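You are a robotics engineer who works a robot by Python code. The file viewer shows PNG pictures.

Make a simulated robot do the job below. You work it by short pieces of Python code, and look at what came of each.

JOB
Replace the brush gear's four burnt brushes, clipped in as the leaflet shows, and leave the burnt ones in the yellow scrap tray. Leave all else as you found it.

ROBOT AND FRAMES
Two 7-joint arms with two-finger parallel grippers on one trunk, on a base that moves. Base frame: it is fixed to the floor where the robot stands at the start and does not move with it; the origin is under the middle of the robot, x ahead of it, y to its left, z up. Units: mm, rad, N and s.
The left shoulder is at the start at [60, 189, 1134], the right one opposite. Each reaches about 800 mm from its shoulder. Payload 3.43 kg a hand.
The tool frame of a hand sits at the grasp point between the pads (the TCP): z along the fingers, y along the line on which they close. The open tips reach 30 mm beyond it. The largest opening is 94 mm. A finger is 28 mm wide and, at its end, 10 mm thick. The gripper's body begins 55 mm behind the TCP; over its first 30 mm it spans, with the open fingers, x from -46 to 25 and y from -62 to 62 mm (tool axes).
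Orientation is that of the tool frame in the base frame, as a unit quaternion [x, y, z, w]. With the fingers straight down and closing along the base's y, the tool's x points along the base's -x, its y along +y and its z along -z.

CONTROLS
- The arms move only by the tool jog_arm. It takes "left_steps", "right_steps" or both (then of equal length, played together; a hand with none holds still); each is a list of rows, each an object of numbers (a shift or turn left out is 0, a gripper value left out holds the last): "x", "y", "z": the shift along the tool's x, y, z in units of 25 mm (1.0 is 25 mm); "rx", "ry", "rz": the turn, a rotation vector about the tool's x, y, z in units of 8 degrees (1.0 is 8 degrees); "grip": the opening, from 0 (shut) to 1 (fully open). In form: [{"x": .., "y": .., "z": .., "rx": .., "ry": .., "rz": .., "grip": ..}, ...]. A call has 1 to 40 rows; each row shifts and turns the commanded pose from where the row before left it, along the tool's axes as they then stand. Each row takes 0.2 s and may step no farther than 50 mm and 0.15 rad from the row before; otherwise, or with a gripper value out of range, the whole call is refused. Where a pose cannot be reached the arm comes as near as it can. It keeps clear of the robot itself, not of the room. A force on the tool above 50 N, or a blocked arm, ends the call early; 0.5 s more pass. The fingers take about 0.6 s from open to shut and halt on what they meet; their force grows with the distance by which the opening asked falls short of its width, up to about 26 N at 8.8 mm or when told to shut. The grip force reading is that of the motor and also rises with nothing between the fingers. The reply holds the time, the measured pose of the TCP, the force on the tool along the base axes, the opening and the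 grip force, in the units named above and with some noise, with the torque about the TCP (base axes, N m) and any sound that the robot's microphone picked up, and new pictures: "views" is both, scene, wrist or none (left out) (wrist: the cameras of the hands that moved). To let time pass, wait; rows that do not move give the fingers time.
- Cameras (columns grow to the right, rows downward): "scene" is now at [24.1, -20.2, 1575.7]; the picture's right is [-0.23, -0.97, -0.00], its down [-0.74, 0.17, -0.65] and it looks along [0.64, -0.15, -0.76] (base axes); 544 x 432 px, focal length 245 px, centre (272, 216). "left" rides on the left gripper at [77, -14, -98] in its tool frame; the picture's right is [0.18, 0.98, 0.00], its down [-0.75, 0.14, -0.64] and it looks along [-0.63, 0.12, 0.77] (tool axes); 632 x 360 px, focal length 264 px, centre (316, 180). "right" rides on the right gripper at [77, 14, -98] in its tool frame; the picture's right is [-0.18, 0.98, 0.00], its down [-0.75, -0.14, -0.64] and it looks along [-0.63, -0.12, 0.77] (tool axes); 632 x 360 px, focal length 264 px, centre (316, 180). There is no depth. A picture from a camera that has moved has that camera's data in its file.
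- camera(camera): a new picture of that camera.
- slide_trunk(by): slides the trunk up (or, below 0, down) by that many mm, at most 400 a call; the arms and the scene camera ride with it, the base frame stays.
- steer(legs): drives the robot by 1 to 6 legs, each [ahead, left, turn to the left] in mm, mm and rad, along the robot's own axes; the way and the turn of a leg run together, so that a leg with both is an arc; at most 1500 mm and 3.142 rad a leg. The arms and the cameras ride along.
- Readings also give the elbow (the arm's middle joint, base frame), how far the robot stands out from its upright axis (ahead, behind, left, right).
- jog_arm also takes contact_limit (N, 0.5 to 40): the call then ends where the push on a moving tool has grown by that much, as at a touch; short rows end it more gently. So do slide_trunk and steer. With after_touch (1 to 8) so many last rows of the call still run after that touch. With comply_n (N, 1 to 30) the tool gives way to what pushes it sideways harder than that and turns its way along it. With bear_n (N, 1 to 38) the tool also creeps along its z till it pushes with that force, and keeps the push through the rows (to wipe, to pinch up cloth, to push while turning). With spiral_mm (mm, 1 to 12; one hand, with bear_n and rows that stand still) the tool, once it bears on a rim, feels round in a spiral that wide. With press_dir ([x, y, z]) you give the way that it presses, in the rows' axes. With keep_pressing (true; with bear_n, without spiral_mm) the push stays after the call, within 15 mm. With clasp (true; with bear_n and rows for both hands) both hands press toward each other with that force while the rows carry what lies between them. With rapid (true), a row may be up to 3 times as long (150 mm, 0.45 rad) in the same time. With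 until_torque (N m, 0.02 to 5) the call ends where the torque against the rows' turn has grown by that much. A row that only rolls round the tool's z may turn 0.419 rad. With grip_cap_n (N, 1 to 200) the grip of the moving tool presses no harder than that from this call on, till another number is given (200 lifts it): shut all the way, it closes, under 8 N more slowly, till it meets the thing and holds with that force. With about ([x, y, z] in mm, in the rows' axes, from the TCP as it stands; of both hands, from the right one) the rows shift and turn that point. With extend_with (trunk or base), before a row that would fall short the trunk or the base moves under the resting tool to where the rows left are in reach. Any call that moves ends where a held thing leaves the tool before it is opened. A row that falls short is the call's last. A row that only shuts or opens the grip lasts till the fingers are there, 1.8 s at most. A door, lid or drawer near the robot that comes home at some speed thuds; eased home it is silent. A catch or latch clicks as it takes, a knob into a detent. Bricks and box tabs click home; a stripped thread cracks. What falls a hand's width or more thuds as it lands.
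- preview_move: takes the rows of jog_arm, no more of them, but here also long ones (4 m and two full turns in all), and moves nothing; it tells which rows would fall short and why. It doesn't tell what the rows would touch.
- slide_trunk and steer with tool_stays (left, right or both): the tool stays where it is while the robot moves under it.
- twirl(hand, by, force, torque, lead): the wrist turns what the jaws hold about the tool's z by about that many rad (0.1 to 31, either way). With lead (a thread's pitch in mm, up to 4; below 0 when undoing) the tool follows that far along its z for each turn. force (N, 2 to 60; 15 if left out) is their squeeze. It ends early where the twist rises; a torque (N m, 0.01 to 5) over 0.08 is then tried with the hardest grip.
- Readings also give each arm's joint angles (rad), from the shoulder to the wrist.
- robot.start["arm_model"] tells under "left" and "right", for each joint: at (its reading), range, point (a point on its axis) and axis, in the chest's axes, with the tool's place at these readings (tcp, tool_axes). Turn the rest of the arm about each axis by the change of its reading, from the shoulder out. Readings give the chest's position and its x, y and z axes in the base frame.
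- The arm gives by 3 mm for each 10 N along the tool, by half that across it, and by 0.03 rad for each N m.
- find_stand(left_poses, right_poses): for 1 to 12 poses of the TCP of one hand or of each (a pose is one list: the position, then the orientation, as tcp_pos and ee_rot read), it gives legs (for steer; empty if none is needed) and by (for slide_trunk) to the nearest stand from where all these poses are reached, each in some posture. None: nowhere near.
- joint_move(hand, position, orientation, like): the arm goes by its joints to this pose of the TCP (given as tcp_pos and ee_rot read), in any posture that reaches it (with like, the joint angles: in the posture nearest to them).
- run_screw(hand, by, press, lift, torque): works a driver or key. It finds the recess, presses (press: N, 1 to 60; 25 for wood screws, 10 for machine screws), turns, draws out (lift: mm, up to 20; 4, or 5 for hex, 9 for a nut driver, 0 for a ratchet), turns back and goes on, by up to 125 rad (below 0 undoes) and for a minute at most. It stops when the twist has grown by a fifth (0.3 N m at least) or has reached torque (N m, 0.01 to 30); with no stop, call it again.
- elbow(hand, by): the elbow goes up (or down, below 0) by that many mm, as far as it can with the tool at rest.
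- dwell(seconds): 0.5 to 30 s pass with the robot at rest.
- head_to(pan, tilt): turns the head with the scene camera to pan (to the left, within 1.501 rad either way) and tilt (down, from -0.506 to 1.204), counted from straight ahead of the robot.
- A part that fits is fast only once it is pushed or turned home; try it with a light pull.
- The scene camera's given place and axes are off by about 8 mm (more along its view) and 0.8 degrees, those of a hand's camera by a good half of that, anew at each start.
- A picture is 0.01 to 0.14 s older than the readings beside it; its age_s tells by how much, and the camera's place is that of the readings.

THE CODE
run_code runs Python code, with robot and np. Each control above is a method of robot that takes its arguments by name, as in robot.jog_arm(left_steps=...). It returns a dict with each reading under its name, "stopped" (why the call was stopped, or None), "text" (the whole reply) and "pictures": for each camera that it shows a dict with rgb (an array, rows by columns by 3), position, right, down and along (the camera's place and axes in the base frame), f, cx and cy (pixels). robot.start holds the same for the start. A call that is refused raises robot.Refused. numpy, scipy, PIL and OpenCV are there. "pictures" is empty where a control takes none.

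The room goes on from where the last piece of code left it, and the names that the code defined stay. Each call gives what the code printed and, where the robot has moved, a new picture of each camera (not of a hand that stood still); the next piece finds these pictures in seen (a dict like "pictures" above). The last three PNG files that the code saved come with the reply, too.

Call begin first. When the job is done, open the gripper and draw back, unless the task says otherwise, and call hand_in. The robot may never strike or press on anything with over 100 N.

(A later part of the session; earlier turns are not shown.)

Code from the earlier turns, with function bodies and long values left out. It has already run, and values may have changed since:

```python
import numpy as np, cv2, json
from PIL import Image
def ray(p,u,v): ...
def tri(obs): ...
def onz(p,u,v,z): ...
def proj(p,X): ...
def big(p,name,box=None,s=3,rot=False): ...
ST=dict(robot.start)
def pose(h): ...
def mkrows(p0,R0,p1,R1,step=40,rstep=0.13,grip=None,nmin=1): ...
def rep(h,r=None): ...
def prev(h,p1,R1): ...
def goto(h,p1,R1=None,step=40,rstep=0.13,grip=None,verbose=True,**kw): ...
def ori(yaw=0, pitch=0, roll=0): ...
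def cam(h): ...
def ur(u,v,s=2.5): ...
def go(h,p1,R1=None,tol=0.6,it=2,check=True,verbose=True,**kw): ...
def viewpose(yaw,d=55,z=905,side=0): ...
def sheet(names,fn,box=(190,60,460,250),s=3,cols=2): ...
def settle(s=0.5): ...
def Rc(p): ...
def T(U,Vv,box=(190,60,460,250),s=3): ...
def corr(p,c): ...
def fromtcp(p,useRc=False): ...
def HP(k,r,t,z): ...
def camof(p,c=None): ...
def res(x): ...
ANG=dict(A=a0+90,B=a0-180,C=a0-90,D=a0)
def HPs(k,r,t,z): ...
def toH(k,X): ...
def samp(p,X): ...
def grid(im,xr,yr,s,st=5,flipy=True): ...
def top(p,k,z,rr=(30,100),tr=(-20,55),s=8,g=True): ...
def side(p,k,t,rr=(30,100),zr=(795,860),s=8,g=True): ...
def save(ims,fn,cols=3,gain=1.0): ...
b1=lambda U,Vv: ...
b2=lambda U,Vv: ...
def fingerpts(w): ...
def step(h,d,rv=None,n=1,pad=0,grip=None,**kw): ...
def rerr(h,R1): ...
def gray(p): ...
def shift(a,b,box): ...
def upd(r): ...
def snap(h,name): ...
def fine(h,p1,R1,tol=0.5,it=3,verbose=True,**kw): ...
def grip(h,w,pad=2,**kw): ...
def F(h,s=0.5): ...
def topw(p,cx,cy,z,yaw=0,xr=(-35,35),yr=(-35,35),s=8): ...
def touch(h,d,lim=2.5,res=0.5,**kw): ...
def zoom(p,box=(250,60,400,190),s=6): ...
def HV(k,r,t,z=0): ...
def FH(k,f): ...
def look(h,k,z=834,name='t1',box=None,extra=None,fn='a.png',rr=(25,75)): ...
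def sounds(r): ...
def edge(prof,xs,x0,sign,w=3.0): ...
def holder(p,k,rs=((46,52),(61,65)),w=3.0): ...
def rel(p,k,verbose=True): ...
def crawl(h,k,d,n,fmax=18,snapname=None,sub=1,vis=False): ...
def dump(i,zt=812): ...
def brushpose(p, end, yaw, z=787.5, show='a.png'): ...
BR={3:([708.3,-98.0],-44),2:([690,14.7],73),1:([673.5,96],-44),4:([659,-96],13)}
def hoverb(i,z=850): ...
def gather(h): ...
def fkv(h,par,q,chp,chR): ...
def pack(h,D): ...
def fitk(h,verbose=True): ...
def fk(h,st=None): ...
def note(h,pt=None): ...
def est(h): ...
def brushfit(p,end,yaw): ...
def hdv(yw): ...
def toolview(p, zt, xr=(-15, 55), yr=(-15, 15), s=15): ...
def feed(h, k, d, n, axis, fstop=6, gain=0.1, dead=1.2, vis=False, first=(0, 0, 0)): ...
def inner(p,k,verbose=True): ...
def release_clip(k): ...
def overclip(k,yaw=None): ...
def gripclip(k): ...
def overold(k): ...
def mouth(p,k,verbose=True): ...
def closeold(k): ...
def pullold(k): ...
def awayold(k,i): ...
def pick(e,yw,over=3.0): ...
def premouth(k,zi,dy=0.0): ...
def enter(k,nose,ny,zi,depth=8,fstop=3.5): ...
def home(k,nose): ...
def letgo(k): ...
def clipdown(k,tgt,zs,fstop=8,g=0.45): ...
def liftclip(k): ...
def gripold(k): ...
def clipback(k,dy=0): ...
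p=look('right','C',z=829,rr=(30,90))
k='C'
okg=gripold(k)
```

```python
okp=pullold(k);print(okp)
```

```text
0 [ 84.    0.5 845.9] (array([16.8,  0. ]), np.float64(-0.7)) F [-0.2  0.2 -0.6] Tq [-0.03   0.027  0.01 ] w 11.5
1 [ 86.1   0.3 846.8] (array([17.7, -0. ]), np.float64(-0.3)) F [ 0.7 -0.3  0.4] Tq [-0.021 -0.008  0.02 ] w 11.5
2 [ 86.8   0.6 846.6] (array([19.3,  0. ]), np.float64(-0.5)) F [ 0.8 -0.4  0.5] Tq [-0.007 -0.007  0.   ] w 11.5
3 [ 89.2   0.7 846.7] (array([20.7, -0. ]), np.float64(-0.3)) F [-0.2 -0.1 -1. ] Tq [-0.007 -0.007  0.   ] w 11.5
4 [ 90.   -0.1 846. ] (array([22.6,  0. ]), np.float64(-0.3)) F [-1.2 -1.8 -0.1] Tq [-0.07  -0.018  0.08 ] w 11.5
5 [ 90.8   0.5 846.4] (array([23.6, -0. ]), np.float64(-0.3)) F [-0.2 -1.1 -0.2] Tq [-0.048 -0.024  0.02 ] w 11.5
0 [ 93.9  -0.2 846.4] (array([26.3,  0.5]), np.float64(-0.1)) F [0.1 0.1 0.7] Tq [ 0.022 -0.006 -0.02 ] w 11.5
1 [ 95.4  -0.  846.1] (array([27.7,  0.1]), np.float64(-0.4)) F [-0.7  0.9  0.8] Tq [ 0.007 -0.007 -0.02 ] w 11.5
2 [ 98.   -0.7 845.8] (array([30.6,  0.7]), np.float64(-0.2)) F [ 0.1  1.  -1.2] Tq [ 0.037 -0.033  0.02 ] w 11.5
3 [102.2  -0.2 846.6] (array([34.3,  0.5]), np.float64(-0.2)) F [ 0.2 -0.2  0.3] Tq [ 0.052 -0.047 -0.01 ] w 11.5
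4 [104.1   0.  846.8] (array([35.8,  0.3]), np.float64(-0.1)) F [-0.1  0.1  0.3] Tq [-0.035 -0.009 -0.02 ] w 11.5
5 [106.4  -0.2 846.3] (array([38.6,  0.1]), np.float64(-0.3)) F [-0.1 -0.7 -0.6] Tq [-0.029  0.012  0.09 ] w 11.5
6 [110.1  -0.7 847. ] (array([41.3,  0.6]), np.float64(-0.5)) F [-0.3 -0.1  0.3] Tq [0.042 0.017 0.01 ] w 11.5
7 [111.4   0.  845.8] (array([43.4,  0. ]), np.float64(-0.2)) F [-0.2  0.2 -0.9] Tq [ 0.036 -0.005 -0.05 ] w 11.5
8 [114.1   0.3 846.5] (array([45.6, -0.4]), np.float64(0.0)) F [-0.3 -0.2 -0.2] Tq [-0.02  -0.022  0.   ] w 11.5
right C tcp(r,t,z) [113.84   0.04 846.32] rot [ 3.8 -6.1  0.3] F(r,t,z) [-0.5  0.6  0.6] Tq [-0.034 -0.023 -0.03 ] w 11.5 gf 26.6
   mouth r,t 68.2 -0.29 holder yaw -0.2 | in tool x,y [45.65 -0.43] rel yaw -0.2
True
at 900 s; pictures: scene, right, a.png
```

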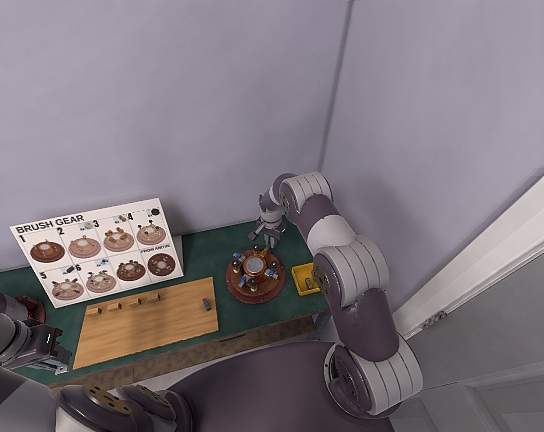

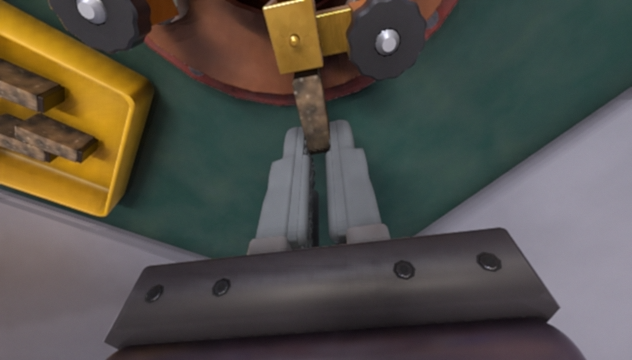

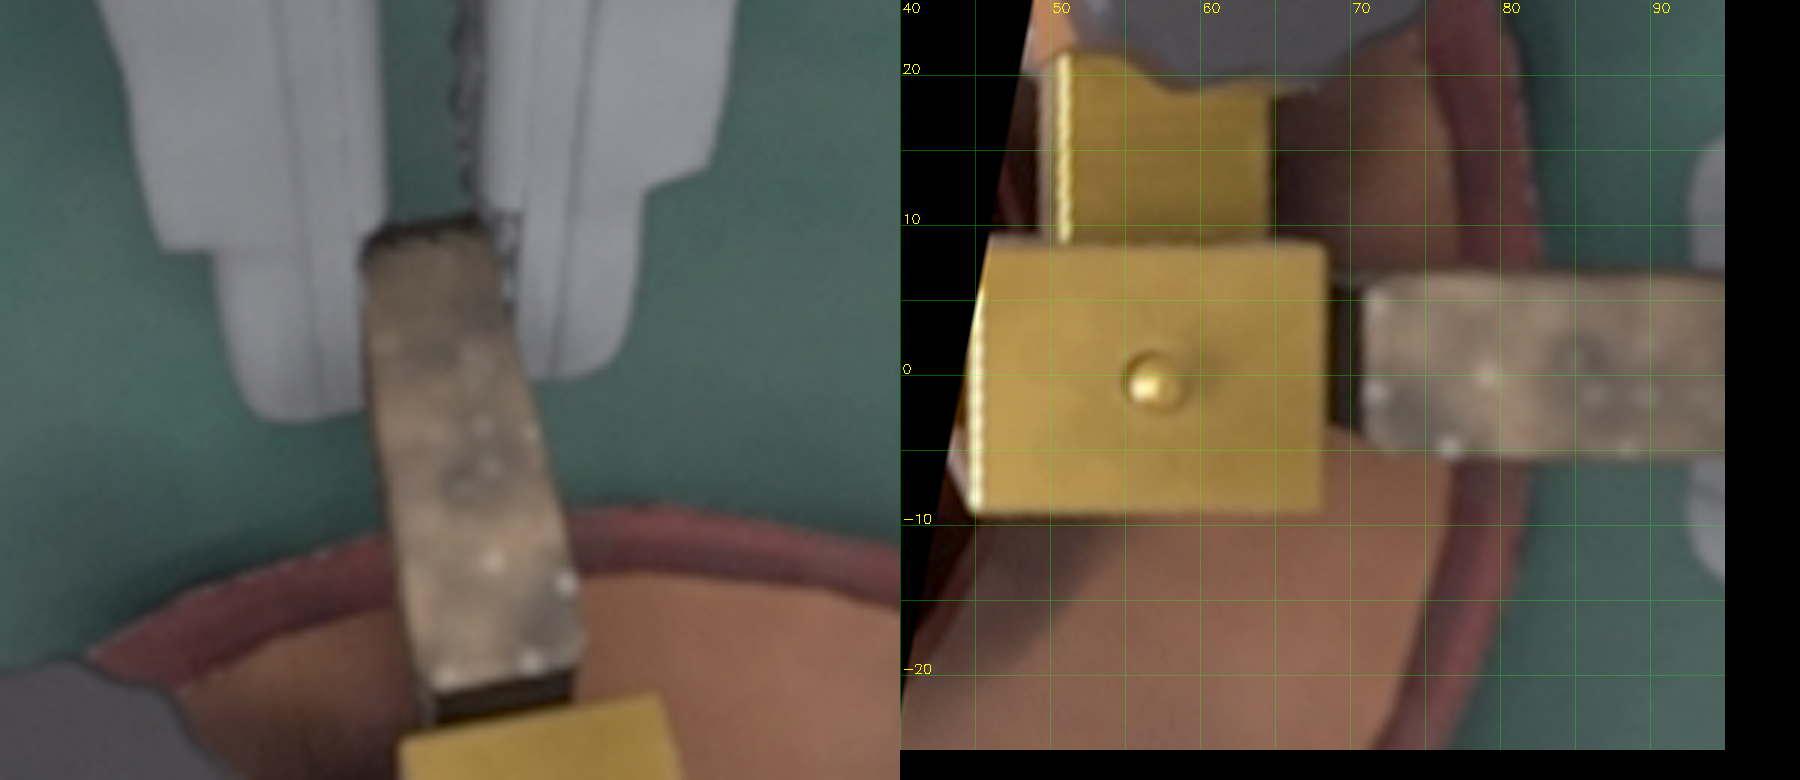

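```python
h='right'
step(h,HV(k,8,0),n=3);step(h,(0,0,20),n=3);step(h,(0,0,60),n=3)
go(h,[700,-400,930],ori(ANG[k]/2),it=0)
go(h,[650,-440,900],ori(0),it=0)
go(h,[654,-436,860],ori(0),it=0)
settle();p=snap(h,'tr3');print(p['tcp'],ST['right_grip_width'])
def plan(p,z,xr,yr,s=6):
    xs=np.arange(xr[1],xr[0],-1/s);ys=np.arange(yr[1],yr[0],-1/s)
    Y,X=np.meshgrid(ys,xs);P=np.stack([X,Y,np.full_like(X,z)],-1)
    im=np.ascontiguousarray(samp(p,P)).astype(np.uint8)
    import cv2
    for x in range(int(np.ceil(xr[0]/10)*10),int(xr[1]),10):
        r=int((xr[1]-x)*s);cv2.line(im,(0,r),(im.shape[1],r),(0,255,0),1) if x%20==0 else None;cv2.putText(im,str(x),(0,r-2),0,0.4,(255,255,255),1)
    for y in range(int(np.ceil(yr[0]/20)*20),int(yr[1]),20):
        c=int((yr[1]-y)*s);cv2.line(im,(c,0),(c,im.shape[0]),(0,255,0),1);cv2.putText(im,str(y),(c+2,12),0,0.4,(255,255,255),1)
    return im
save([plan(p,766,(560,690),(-550,-400)),plan(p,786,(560,690),(-550,-400))],'a.png',cols=2,gain=1.3)
```

```text
right t 904.2 p [ 701.3 -399.1  929.4] z [ 0.003  0.003 -1.   ] x [-0.913  0.409 -0.001] F [0.8, -0.1, 0.2] w 11.5 gf 26.7 stop None
right t 905.3 p [ 650.4 -439.2  900.4] z [-0.002 -0.008 -1.   ] x [-1.     0.     0.002] F [-0.4, -0.3, 0.1] w 11.5 gf 26.0 stop None
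right t 906.2 p [ 656.  -434.9  859.7] z [-0.002  0.002 -1.   ] x [-1.    -0.002  0.002] F [0.2, 0.2, -0.8] w 11.5 gf 25.7 stop None
[ 653.717 -435.834  860.078] 11.5
at 907 s; pictures: scene, right, a.png
```

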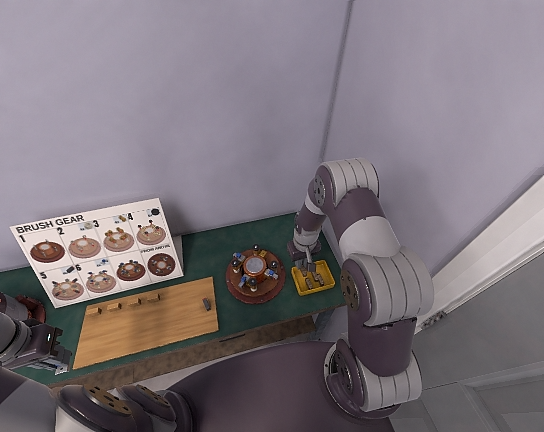

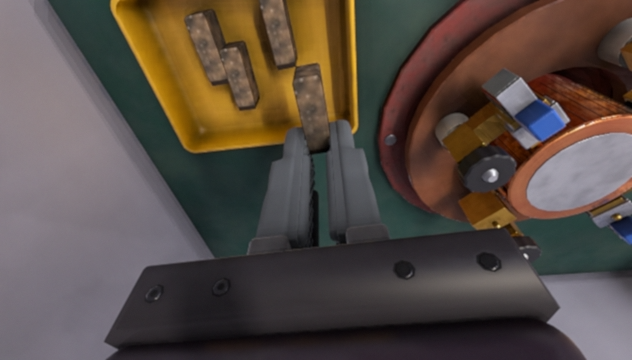

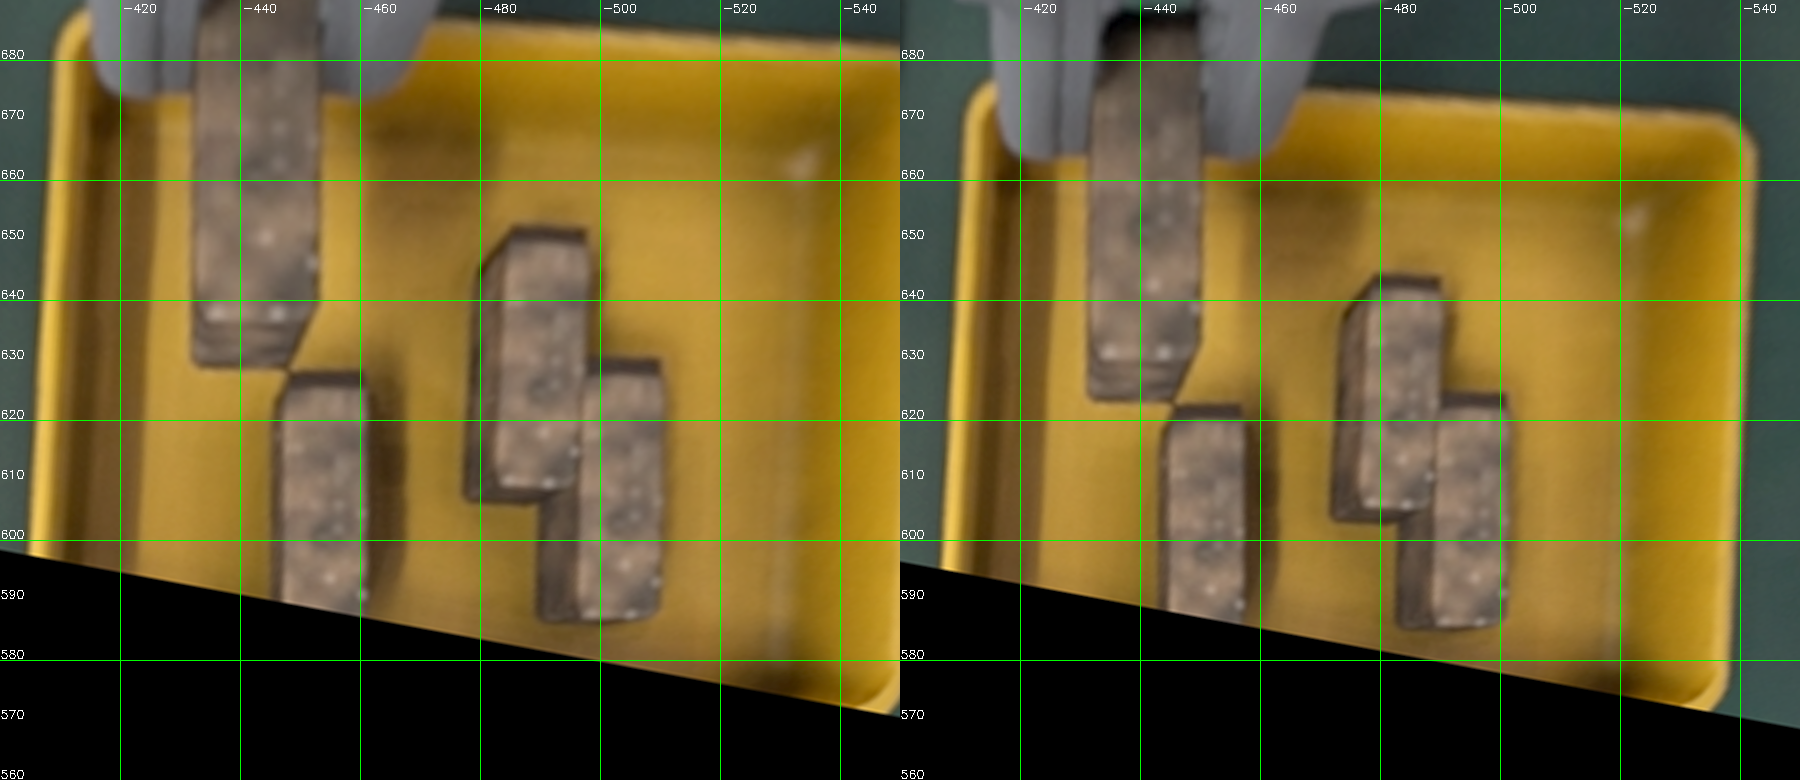

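```python
Q=ori(-12)
go(h,[650.5,-440,835],Q,it=0);go(h,[650.5,-440,814],Q,it=0,step=12);fine(h,[650.5,-440,812],Q,tol=1.2,it=1)
r=touch(h,(0,0,-20),lim=2.5,res=1.0);print(est(h),F(h))
settle();p=snap(h,'tr3b');big(p,'a.png',box=(170,0,470,200),s=4,rot=True)
```

```text
right t 907.4 p [ 653.7 -441.3  837. ] z [ 0.003  0.006 -1.   ] x [-0.978  0.211 -0.001] F [0.4, -0.4, -0.3] w 11.5 gf 25.6 stop None
right t 908.2 p [ 649.9 -438.5  814.2] z [-0.006 -0.003 -1.   ] x [-0.978  0.209  0.006] F [-0.9, 0.0, 0.2] w 11.5 gf 26.0 stop None
right fine err [ 1.675 -0.251  0.225] [-4.398 -3.561 -3.037] F [-0.3, -0.4, -0.3] w 11.5
right touch True est [ 649.872 -440.777  802.742] tcp [ 650.2 -440.8  802.5] F [-0.8  0.  -0.9]
[ 649.872 -440.777  802.742] [-0.1 -0.3 -0.6]
at 913 s; pictures: scene, right, a.png
```

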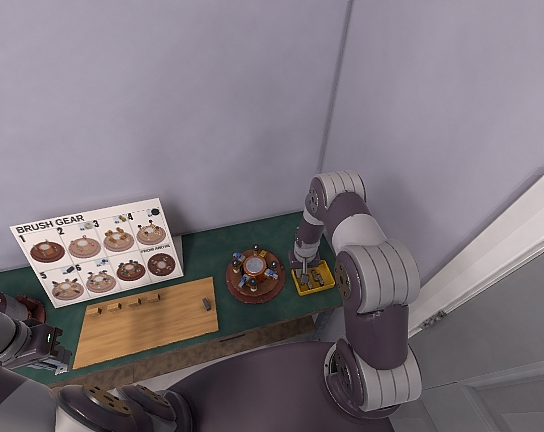

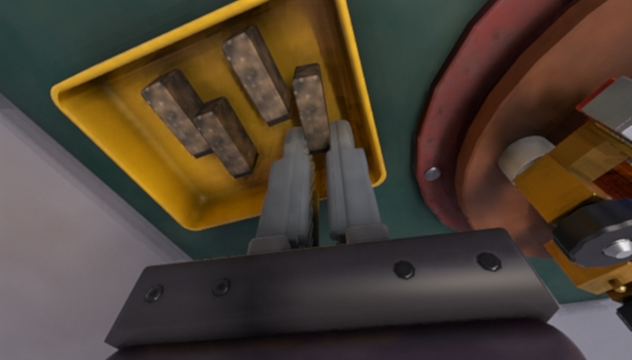

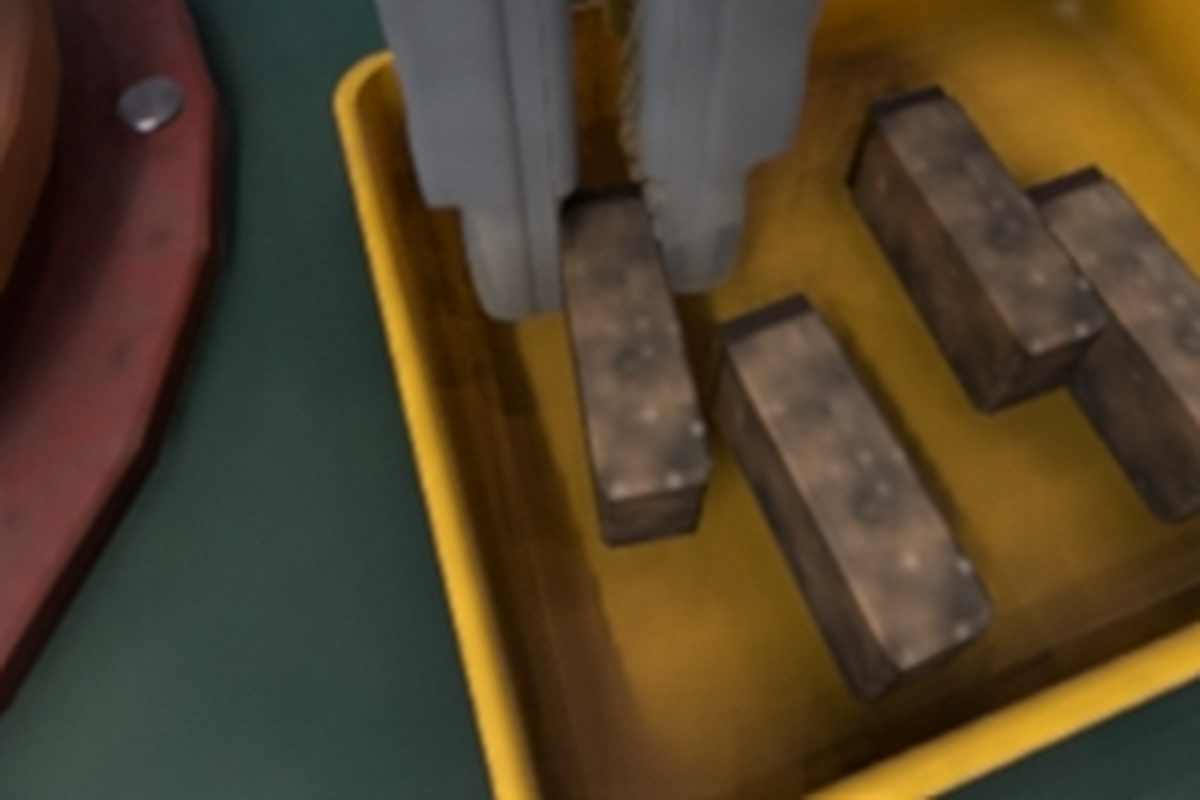

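```python
r=grip(h,15,pad=2);sounds(r)
r=step(h,(0,0,30),n=6);sounds(r);r=step(h,(0,0,60),n=3);sounds(r)
settle();p=snap(h,'tray3');big(p,'c.png',box=(120,0,420,200),s=4,rot=True)
go(h,[640,-400,930],ori(0),it=0)
go(h,[640,-300,935],ori(0),it=0);go(h,[650,-120,910],ori(5),it=0)
p=hoverb(4,838)
```

```text
right t 918.0 p [ 638.6 -399.8  925.6] z [-0.002 -0.    -1.   ] x [-1.    -0.002  0.002] F [0.2, 0.2, -0.6] w 15.1 gf 0.0 stop None
right t 918.9 p [ 642.7 -300.9  936.7] z [ 0.002 -0.004 -1.   ] x [-1.    -0.    -0.002] F [-0.1, -0.2, 0.4] w 15.1 gf 0.1 stop None
right t 920.4 p [ 650.4 -118.9  911.4] z [ 0.002  0.008 -1.   ] x [-0.996 -0.088 -0.002] F [-0.1, -0.8, 0.4] w 15.1 gf 0.0 stop None
right t 921.2 p [659.7 -97.8 837.5] z [ 0.001 -0.006 -1.   ] x [-0.975 -0.223  0.001] F [0.1, 0.9, -0.4] w 25.5 gf 0.0 stop None
right fine err [-0.229  1.277  0.139] [-1.987 -0.226 -4.474] F [0.8, 0.4, 0.5] w 25.5
at 922 s; pictures: scene, right, c.png, a.png, b.png
```

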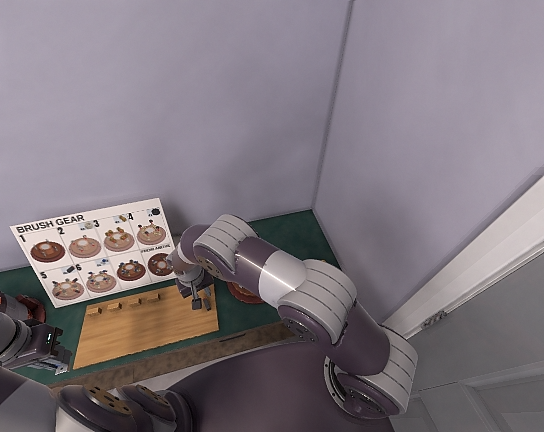

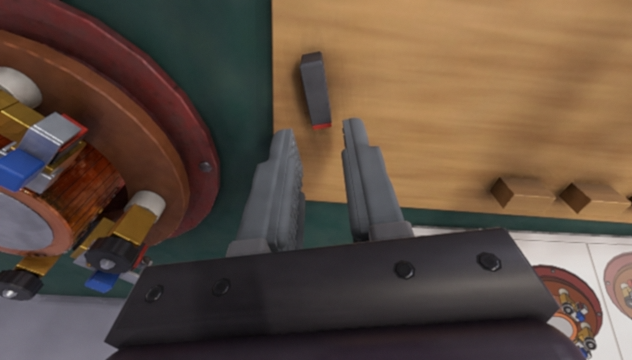

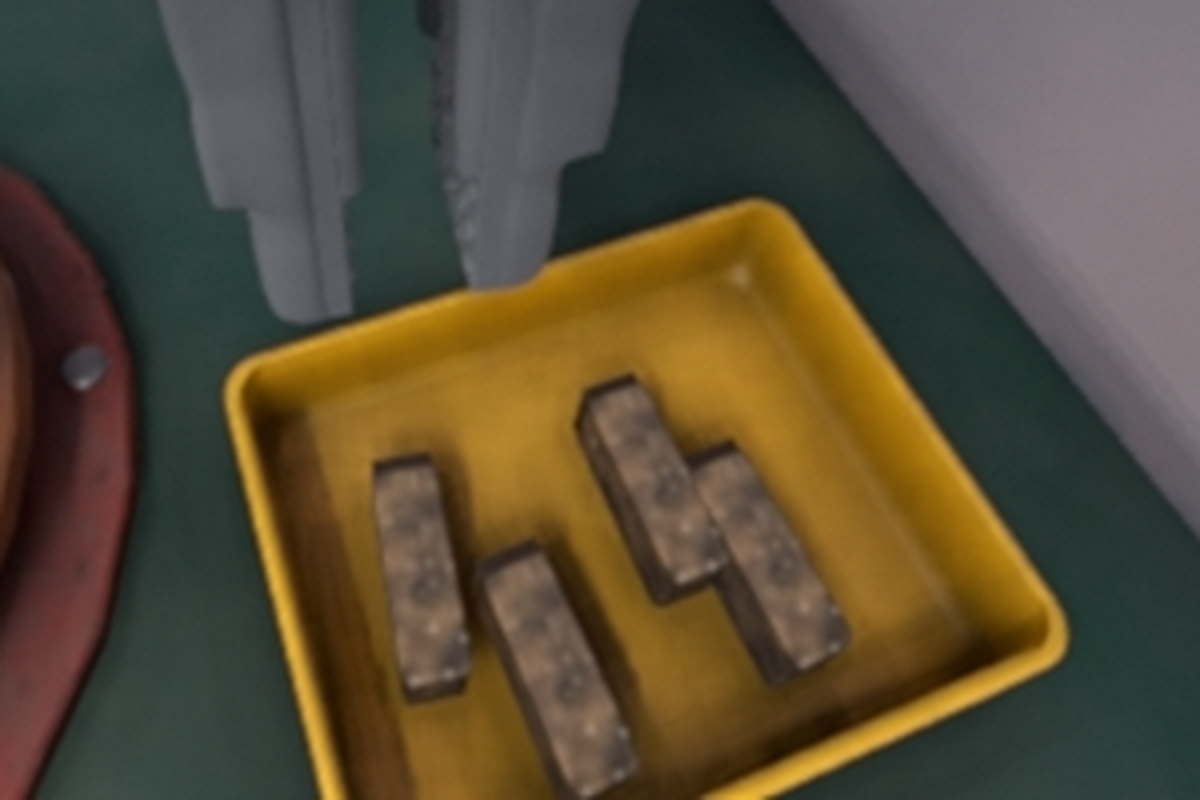

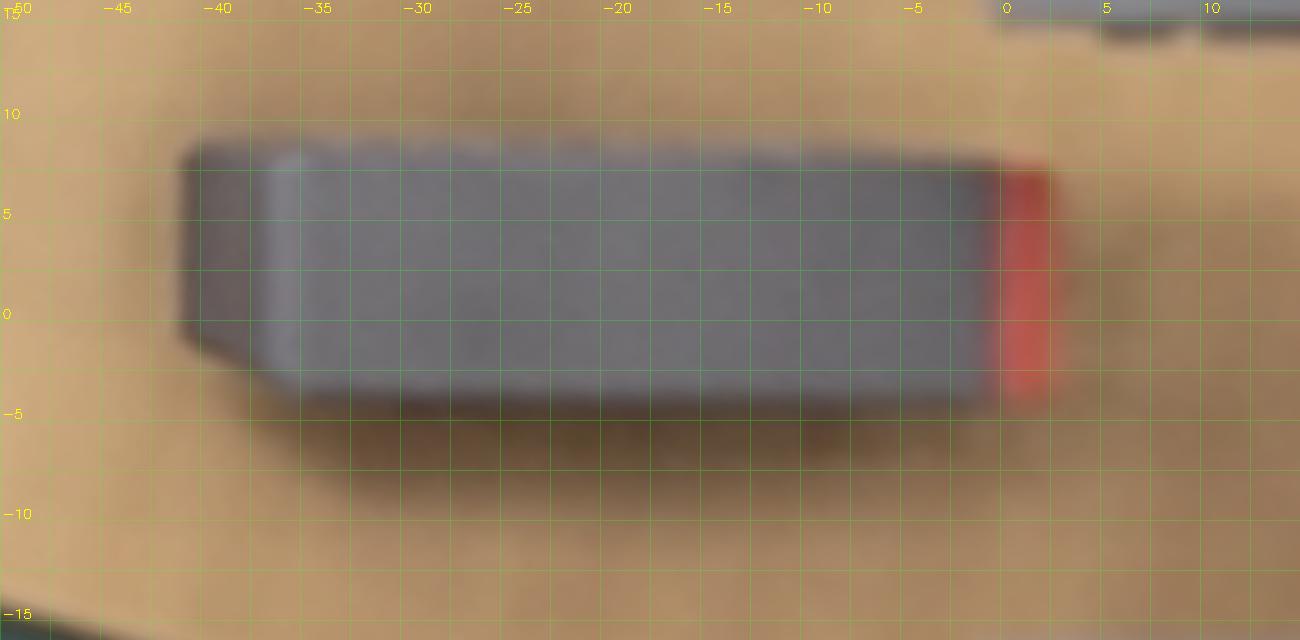

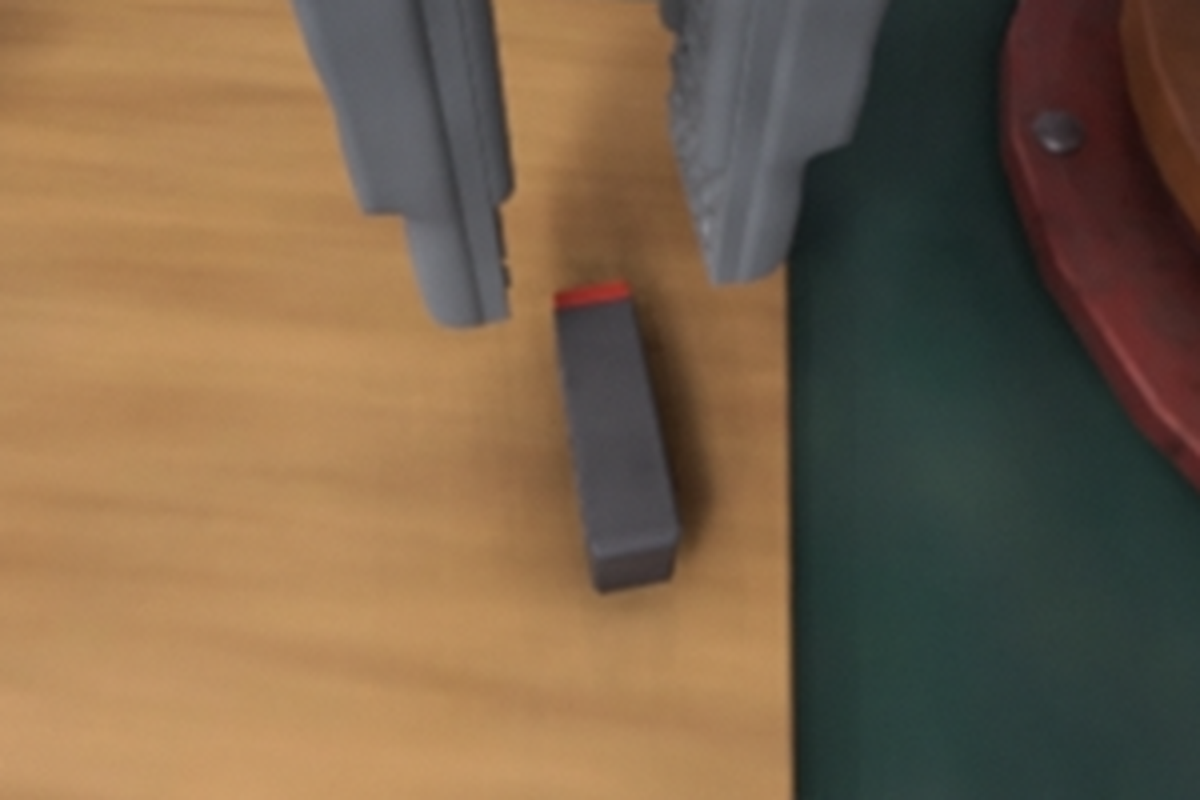

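```python
e,yw=brushfit(p,*BR[4])
if abs(yw-13)<4 and np.linalg.norm(e-np.array(BR[4][0]))<5:
    ZG=pick(e,yw);print(ZG)
```

```text
brushfit [[-4.1, 9.0], [-4.2, 8.9], [-4.3, 8.8], [-4.3, 8.4]] end x 2.7 -> [661.272 -93.84 ] 12.498674723238162
right t 923.0 p [663.7 -93.7 821.4] z [-0.     0.004 -1.   ] x [-0.975 -0.221 -0.   ] F [-0.5, -0.4, 0.5] w 25.5 gf 0.1 stop None
right fine err [-0.927 -0.97  -1.316] [ 4.193 -1.552  4.276] F [0.4, 0.2, -0.3] w 25.5
  brushfit [[-6.2, 7.1], [-6.1, 7.1], [-6.2, 7.1], [-6.2, 6.7]] end x 1.1 -> [662.389 -93.796] 12.427055036148717
corr [ 0.811 -0.232]
F [ 0.  -0.6 -0.6] w 11.9 ZG 802.3797170928962 802.0 rot [1.77  2.205 4.276]
802.3797170928962
at 932 s; pictures: scene, right, b.png
```

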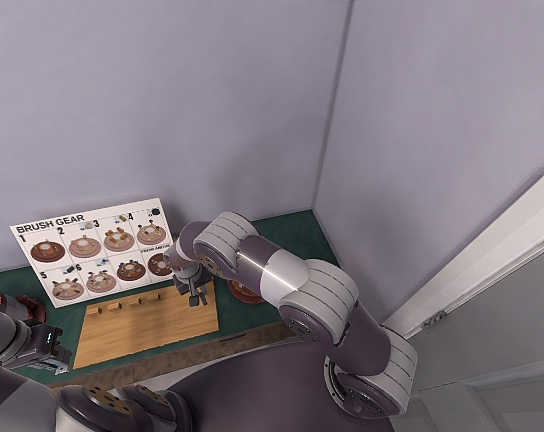

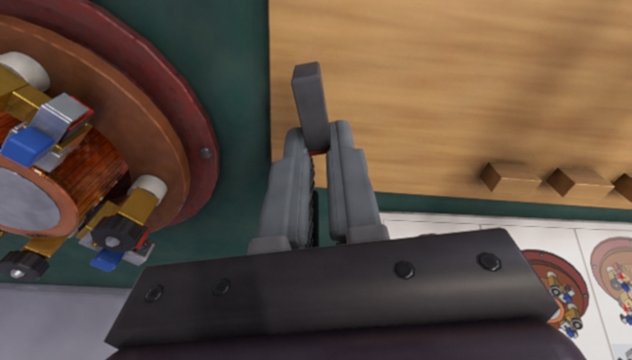

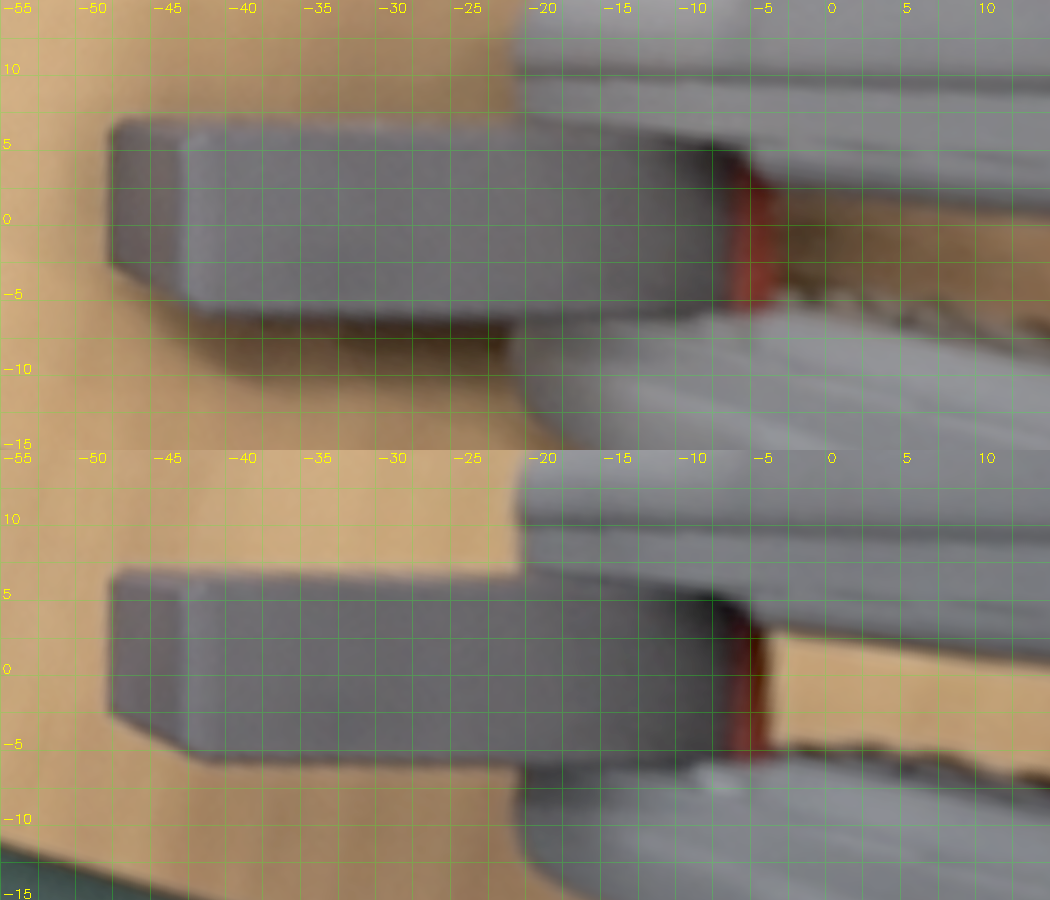

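```python
nose,ny=42.9,0.1
go(h,[660,-110,930],ori(5),it=0)
go(h,[700,-260,940],ori(-20),it=0)
go(h,HP(k,115,0,925),ori(ANG[k]),it=0)
print(premouth(k,ZG+40.9,0.0))
```

```text
right t 933.1 p [ 657.3 -111.7  930.6] z [ 0.008  0.002 -1.   ] x [-0.996 -0.084 -0.008] F [1.1, 0.7, -0.1] w 11.9 gf 25.8 stop None
right t 934.4 p [ 702.8 -260.9  938.1] z [-0.011 -0.004 -1.   ] x [-0.939  0.343  0.009] F [0.5, 0.4, -0.4] w 11.9 gf 25.9 stop None
right t 935.8 p [ 781.6 -370.7  925.6] z [ 0.008  0.003 -1.   ] x [-0.667  0.745 -0.003] F [0.0, 0.4, -0.2] w 11.9 gf 26.0 stop None
right t 936.7 p [ 784.2 -376.   888. ] z [ 0.001  0.002 -1.   ] x [-0.664  0.748  0.001] F [-0.1, 0.2, -0.2] w 11.9 gf 25.9 stop None
right t 938.1 p [ 786.6 -375.2  847.1] z [-0.002  0.001 -1.   ] x [-0.662  0.749  0.002] F [-0.8, 0.2, 0.1] w 11.9 gf 26.9 stop None
right fine err [-1.653  1.065 -0.508] [-5.472  2.455  1.075] F [0.6, -0.9, -0.2] w 11.9
   mouth r,t 67.7 0.19 holder yaw -1.0 | in tool x,y [48.74  1.12] rel yaw -1.1
right C tcp(r,t,z) [115.1   -0.7  843.36] rot [-5.5  2.5  1.1] F(r,t,z) [-0.1  0.6 -0.1] Tq [-0.015  0.013 -0.04 ] w 11.9 gf 25.8
want z 843.2797170928961
   mouth r,t 67.9 0.27 holder yaw -0.4 | in tool x,y [47.16  1.15] rel yaw -0.5
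(array([47.158,  1.147, 11.321]), np.float64(-0.5227087798260857))
at 941 s; pictures: scene, right, a.png
```

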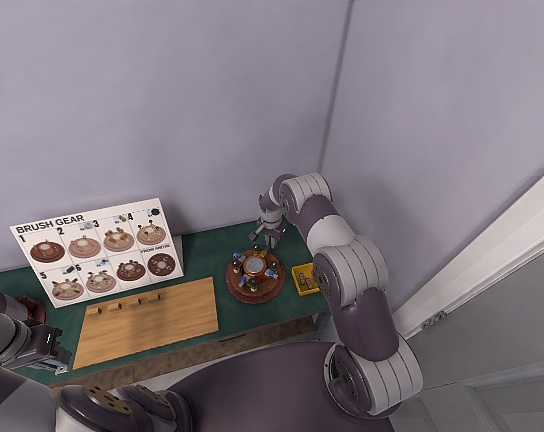

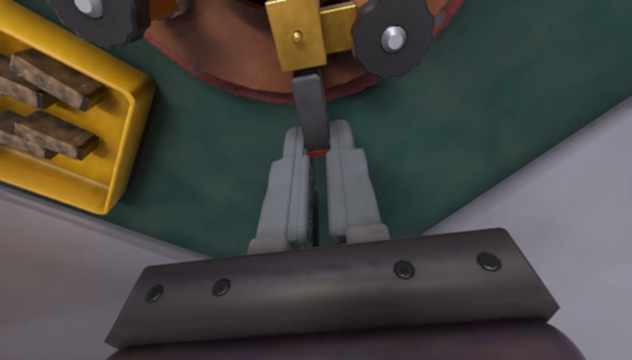

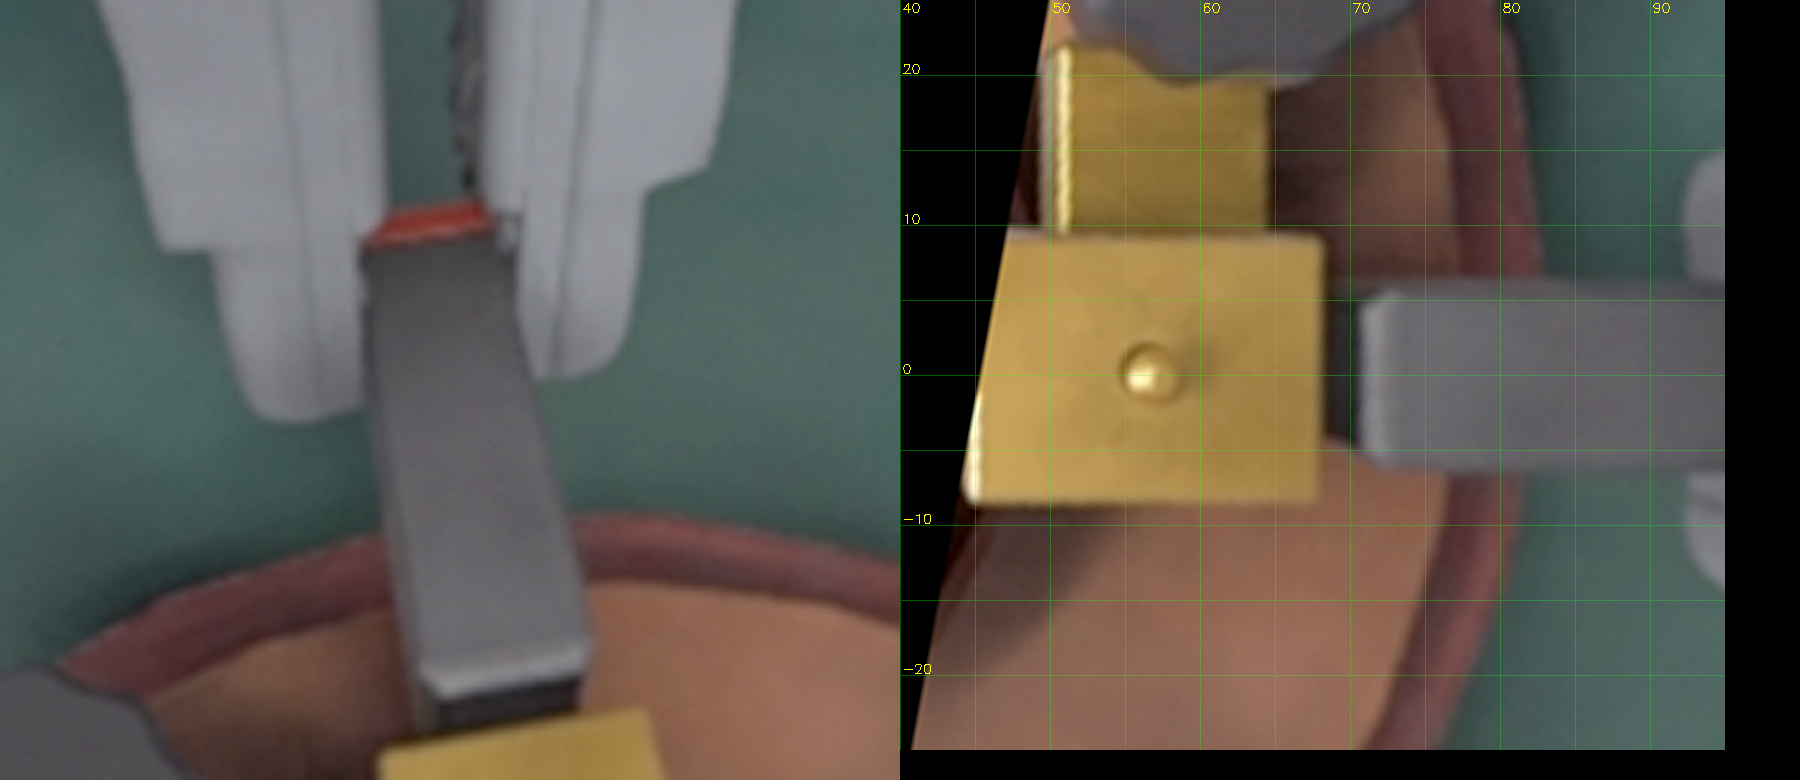

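```python
ok=enter(k,nose,ny,ZG+40.8);print(ok)
if ok: home(k,nose)
else:
    p=look(h,k,z=832,rr=(40,95));mouth(p,k)
```

```text
0 gap 1.9 y -0.4 yaw 0.1 z 844.4 F [ 0.4 -0.3 -0.4] Tq [ 0.027  0.016 -0.04 ]
1 gap 1.0 y 0.5 yaw 0.3 z 843.3 F [-0.1  1.2  0.2] Tq [-0.021 -0.008  0.   ]
2 gap 0.4 y -0.1 yaw 0.1 z 843.4 F [ 0.   1.1 -0.6] Tq [0.02  0.022 0.   ]
3 gap -0.1 y 0.0 yaw 0.3 z 842.7 F [ 0.3  0.2 -0.6] Tq [0.013 0.015 0.   ]
4 gap -1.2 y 0.7 yaw -0.4 z 843.5 F [0.9 0.3 0. ] Tq [ 0.022 -0.02   0.03 ]
5 gap -2.1 y -0.1 yaw -0.1 z 843.4 F [ 0.5  0.7 -1.3] Tq [-0.006 -0.022 -0.03 ]
6 gap -3.3 y -0.0 yaw -0.6 z 842.5 F [ 1.2 -0.  -0.3] Tq [0.014 0.001 0.   ]
7 gap -3.8 y -0.1 yaw -0.5 z 842.6 F [ 0.6 -1.2 -0.5] Tq [-0.015  0.013  0.06 ]
8 gap -5.5 y -0.1 yaw -0.0 z 842.8 F [ 0.2 -1.   0.2] Tq [-0.015  0.013  0.09 ]
9 gap -5.5 y -0.1 yaw -0.0 z 842.8 F [ 0.1 -1.1 -0.2] Tq [ 0.009 -0.035  0.08 ]
10 gap -6.7 y 0.2 yaw -0.3 z 842.8 F [-0.3 -0.8 -0.4] Tq [ 0.016 -0.027 -0.01 ]
11 gap -7.8 y 0.4 yaw 0.0 z 843.2 F [0.1 1.1 0. ] Tq [ 0.023 -0.034 -0.02 ]
12 gap -9.0 y 0.3 yaw -0.3 z 843.5 F [-0.1 -0.  -3.8] Tq [ 0.021 -0.112  0.05 ]
True
0 [100.1   0.3 843.4] (array([32.5,  0. ]), np.float64(-0.1)) F [-0.3 -2.3 -2.9] Tq [-0.036 -0.115  0.08 ] w 11.9
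1 [ 97.2   0.5 843.6] (array([29.4,  0.1]), np.float64(-0.9)) F [ 0.5  0.5 -1.2] Tq [ 0.002 -0.028  0.05 ] w 11.9
2 [ 95.9   0.8 843.2] (array([28. ,  0.1]), np.float64(-0.5)) F [ 0.2 -0.7  0.1] Tq [-0.001  0.014  0.02 ] w 11.9
3 [ 93.4   0.7 843.4] (array([25.6, -0.1]), np.float64(-0.4)) F [ 0.4 -0.5  0. ] Tq [0.021 0.008 0.04 ] w 11.9
4 [ 91.7   0.3 843. ] (array([23.9, -0.2]), np.float64(-0.8)) F [ 0.1 -1.8  0.6] Tq [-0.001  0.014  0.02 ] w 11.9
5 [ 89.6  -0.1 843.1] (array([21.9,  0.1]), np.float64(-1.1)) F [0.5 1.  0.2] Tq [ 0.016 -0.027 -0.05 ] w 11.9
6 [ 87.1   0.2 843.6] (array([19.3, -0. ]), np.float64(-1.2)) F [ 0.3  0.1 -1. ] Tq [-0.035 -0.009 -0.01 ] w 11.9
0 [ 86.1   0.2 842.8] (array([19.1, -0.2]), np.float64(-1.3)) F [ 0.1 -0.3 -1.2] Tq [-0.017  0.042  0.   ] w 11.9
1 [ 85.9   1.  843.7] (array([17.7, -0.4]), np.float64(-1.0)) F [-0.3 -1.9 -1.8] Tq [ 0.022 -0.02   0.02 ] w 11.9
2 [ 85.4   0.9 843.6] (array([16.6, -0.4]), np.float64(-1.0)) F [ 2.1 -2.3 -0.1] Tq [-0.075 -0.054  0.03 ] w 11.9
3 [ 84.4   0.5 843.1] (array([17. , -0.2]), np.float64(-1.4)) F [0.8 0.  0.4] Tq [ 0.009 -0.035  0.   ] w 11.9
4 [ 84.8   0.9 843. ] (array([16.9, -0.4]), np.float64(-1.2)) F [ 2.5 -1.1  1.8] Tq [-0.032  0.055  0.02 ] w 11.9
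5 [ 84.4   0.9 843.3] (array([16.7, -0.4]), np.float64(-1.1)) F [ 6.  -0.1  2. ] Tq [ 0.015 -0.013  0.02 ] w 11.9
right C tcp(r,t,z) [ 84.57   0.82 843.3 ] rot [-4.5 -0.2  2.9] F(r,t,z) [6.6 0.2 1.8] Tq [ 0.017 -0.042  0.01 ] w 11.9 gf 26.3
   mouth r,t 67.9 0.39 holder yaw -1.0 | in tool x,y [16.65 -0.35] rel yaw -1.1
depth 26.25323808051918
at 975 s; pictures: scene, right, a.png
```

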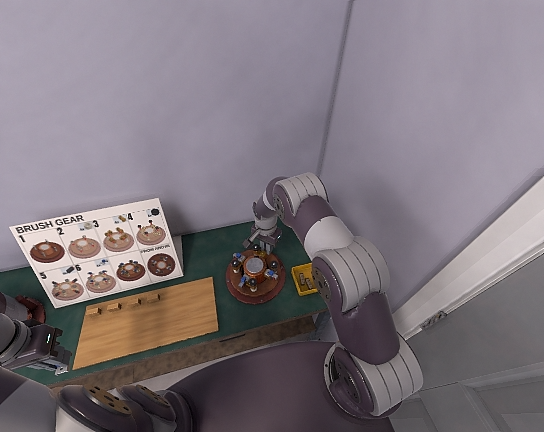

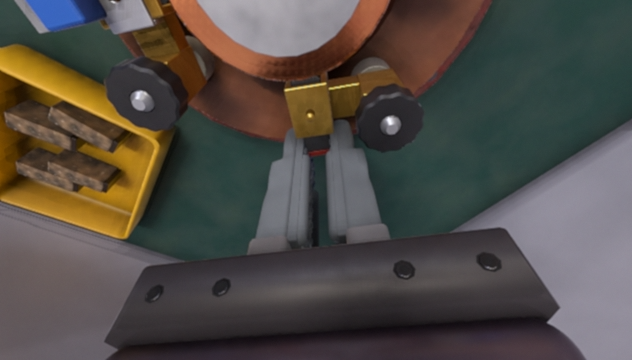

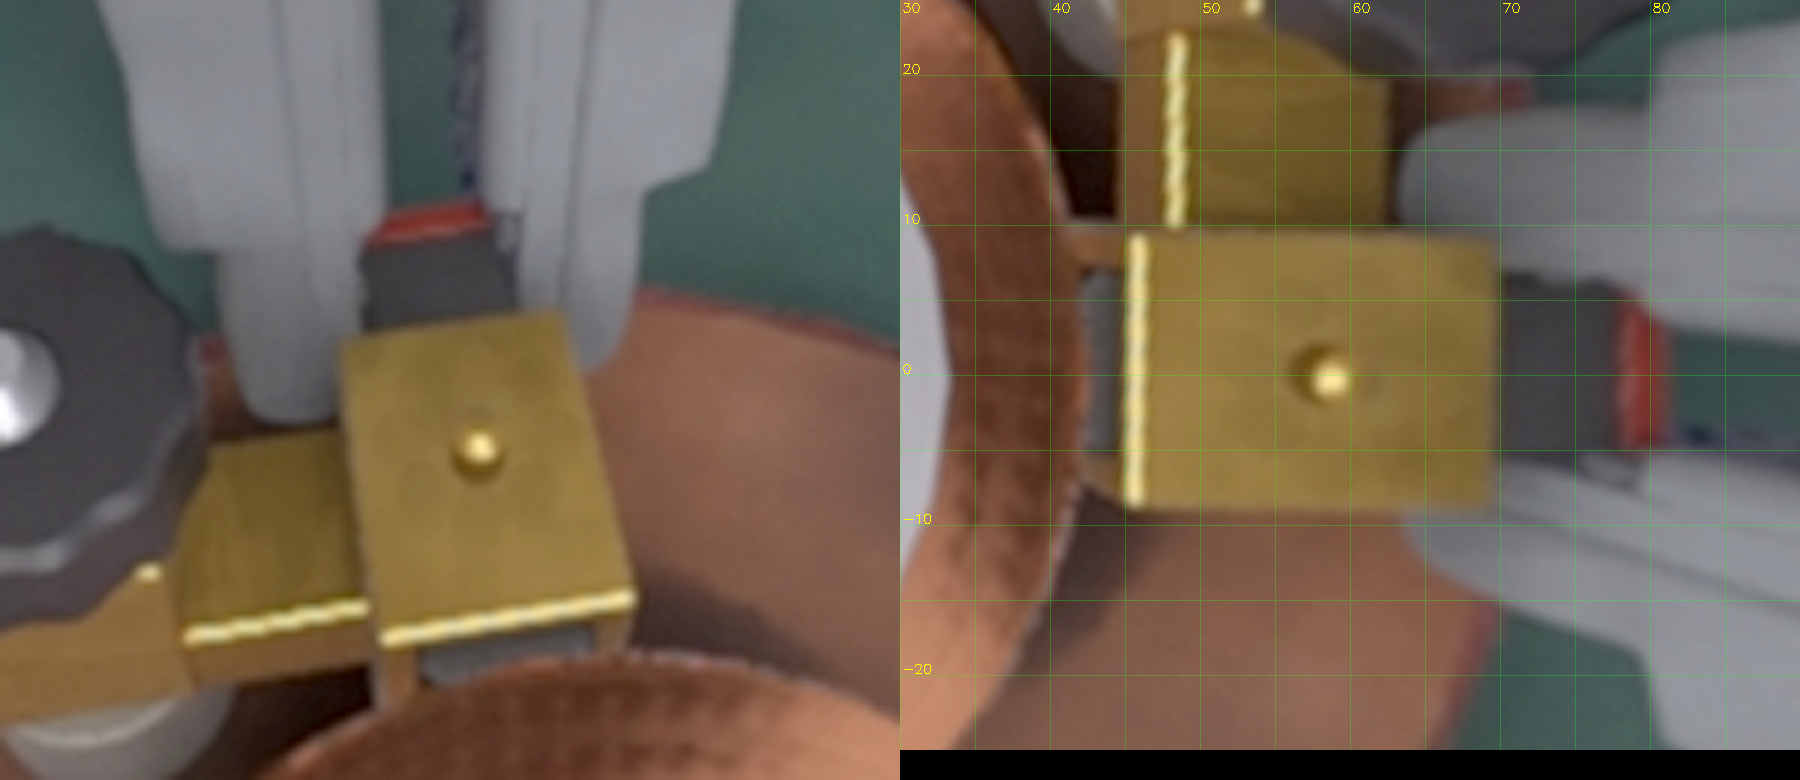

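```python
if letgo(k): clipback(k,-0.2)
```

```text
right C tcp(r,t,z) [ 86.71  -0.74 872.04] rot [-6.5  5.1 -1.6] F(r,t,z) [ 0.2 -0.3  0.5] Tq [-0.015  0.013 -0.02 ] w 19.7 gf 0.0
   mouth r,t 67.3 -0.41 holder yaw -0.8 | in tool x,y [19.49  0.64] rel yaw -0.7
right t 984.3 p [ 649.2 -372.2  969.7] z [ 0.009  0.002 -1.   ] x [-0.911  0.413 -0.007] F [0.2, 1.0, 0.5] w 19.7 gf 0.1 stop None
right t 985.8 p [ 539.6 -457.5 1003. ] z [-0.008  0.002 -1.   ] x [-1.    -0.004  0.008] F [-0.3, -0.3, 0.6] w 19.7 gf 0.0 stop None
left t 987.9 p [620.4 -61.8 998.1] z [ 0.002  0.002 -1.   ] x [-0.978  0.211 -0.002] F [0.1, 0.5, -0.3] w 10.9 gf 26.3 stop None
left t 989.9 p [ 639.  -230.4  953.9] z [-0.004  0.001 -1.   ] x [-0.831  0.557  0.004] F [0.6, 0.0, -0.1] w 10.9 gf 25.9 stop None
left t 991.4 p [ 746.4 -334.6  914.3] z [ 0.006 -0.001 -1.   ] x [-0.666  0.746 -0.005] F [0.2, 0.1, 0.1] w 10.9 gf 25.9 stop None
left t 992.4 p [ 750.8 -335.3  897.5] z [-0.002 -0.005 -1.   ] x [-0.657  0.754 -0.002] F [-0.3, 0.7, -0.2] w 10.9 gf 25.8 stop None
left fine err [-0.168 -0.31  -0.452] [-3.648  1.644 -7.017] F [-0.4, -0.7, -0.2] w 10.9
left C tcp(r,t,z) [ 68.31   0.53 889.2 ] rot [-3.6  1.6 -7. ] F(r,t,z) [ 0.1 -0.2 -0.2] Tq [-0.03   0.027  0.01 ] w 10.9 gf 26.4
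   inner 43.1 -8.0 9.6 w 17.6 tcp rel [ 68.21  -0.27 889.2 ] hole rel [ 54.25  -0.22 855.69]
ref [ 55.756   0.661 833.135]
at 994 s; pictures: scene, right, left, b.png, a.png, c.png
```

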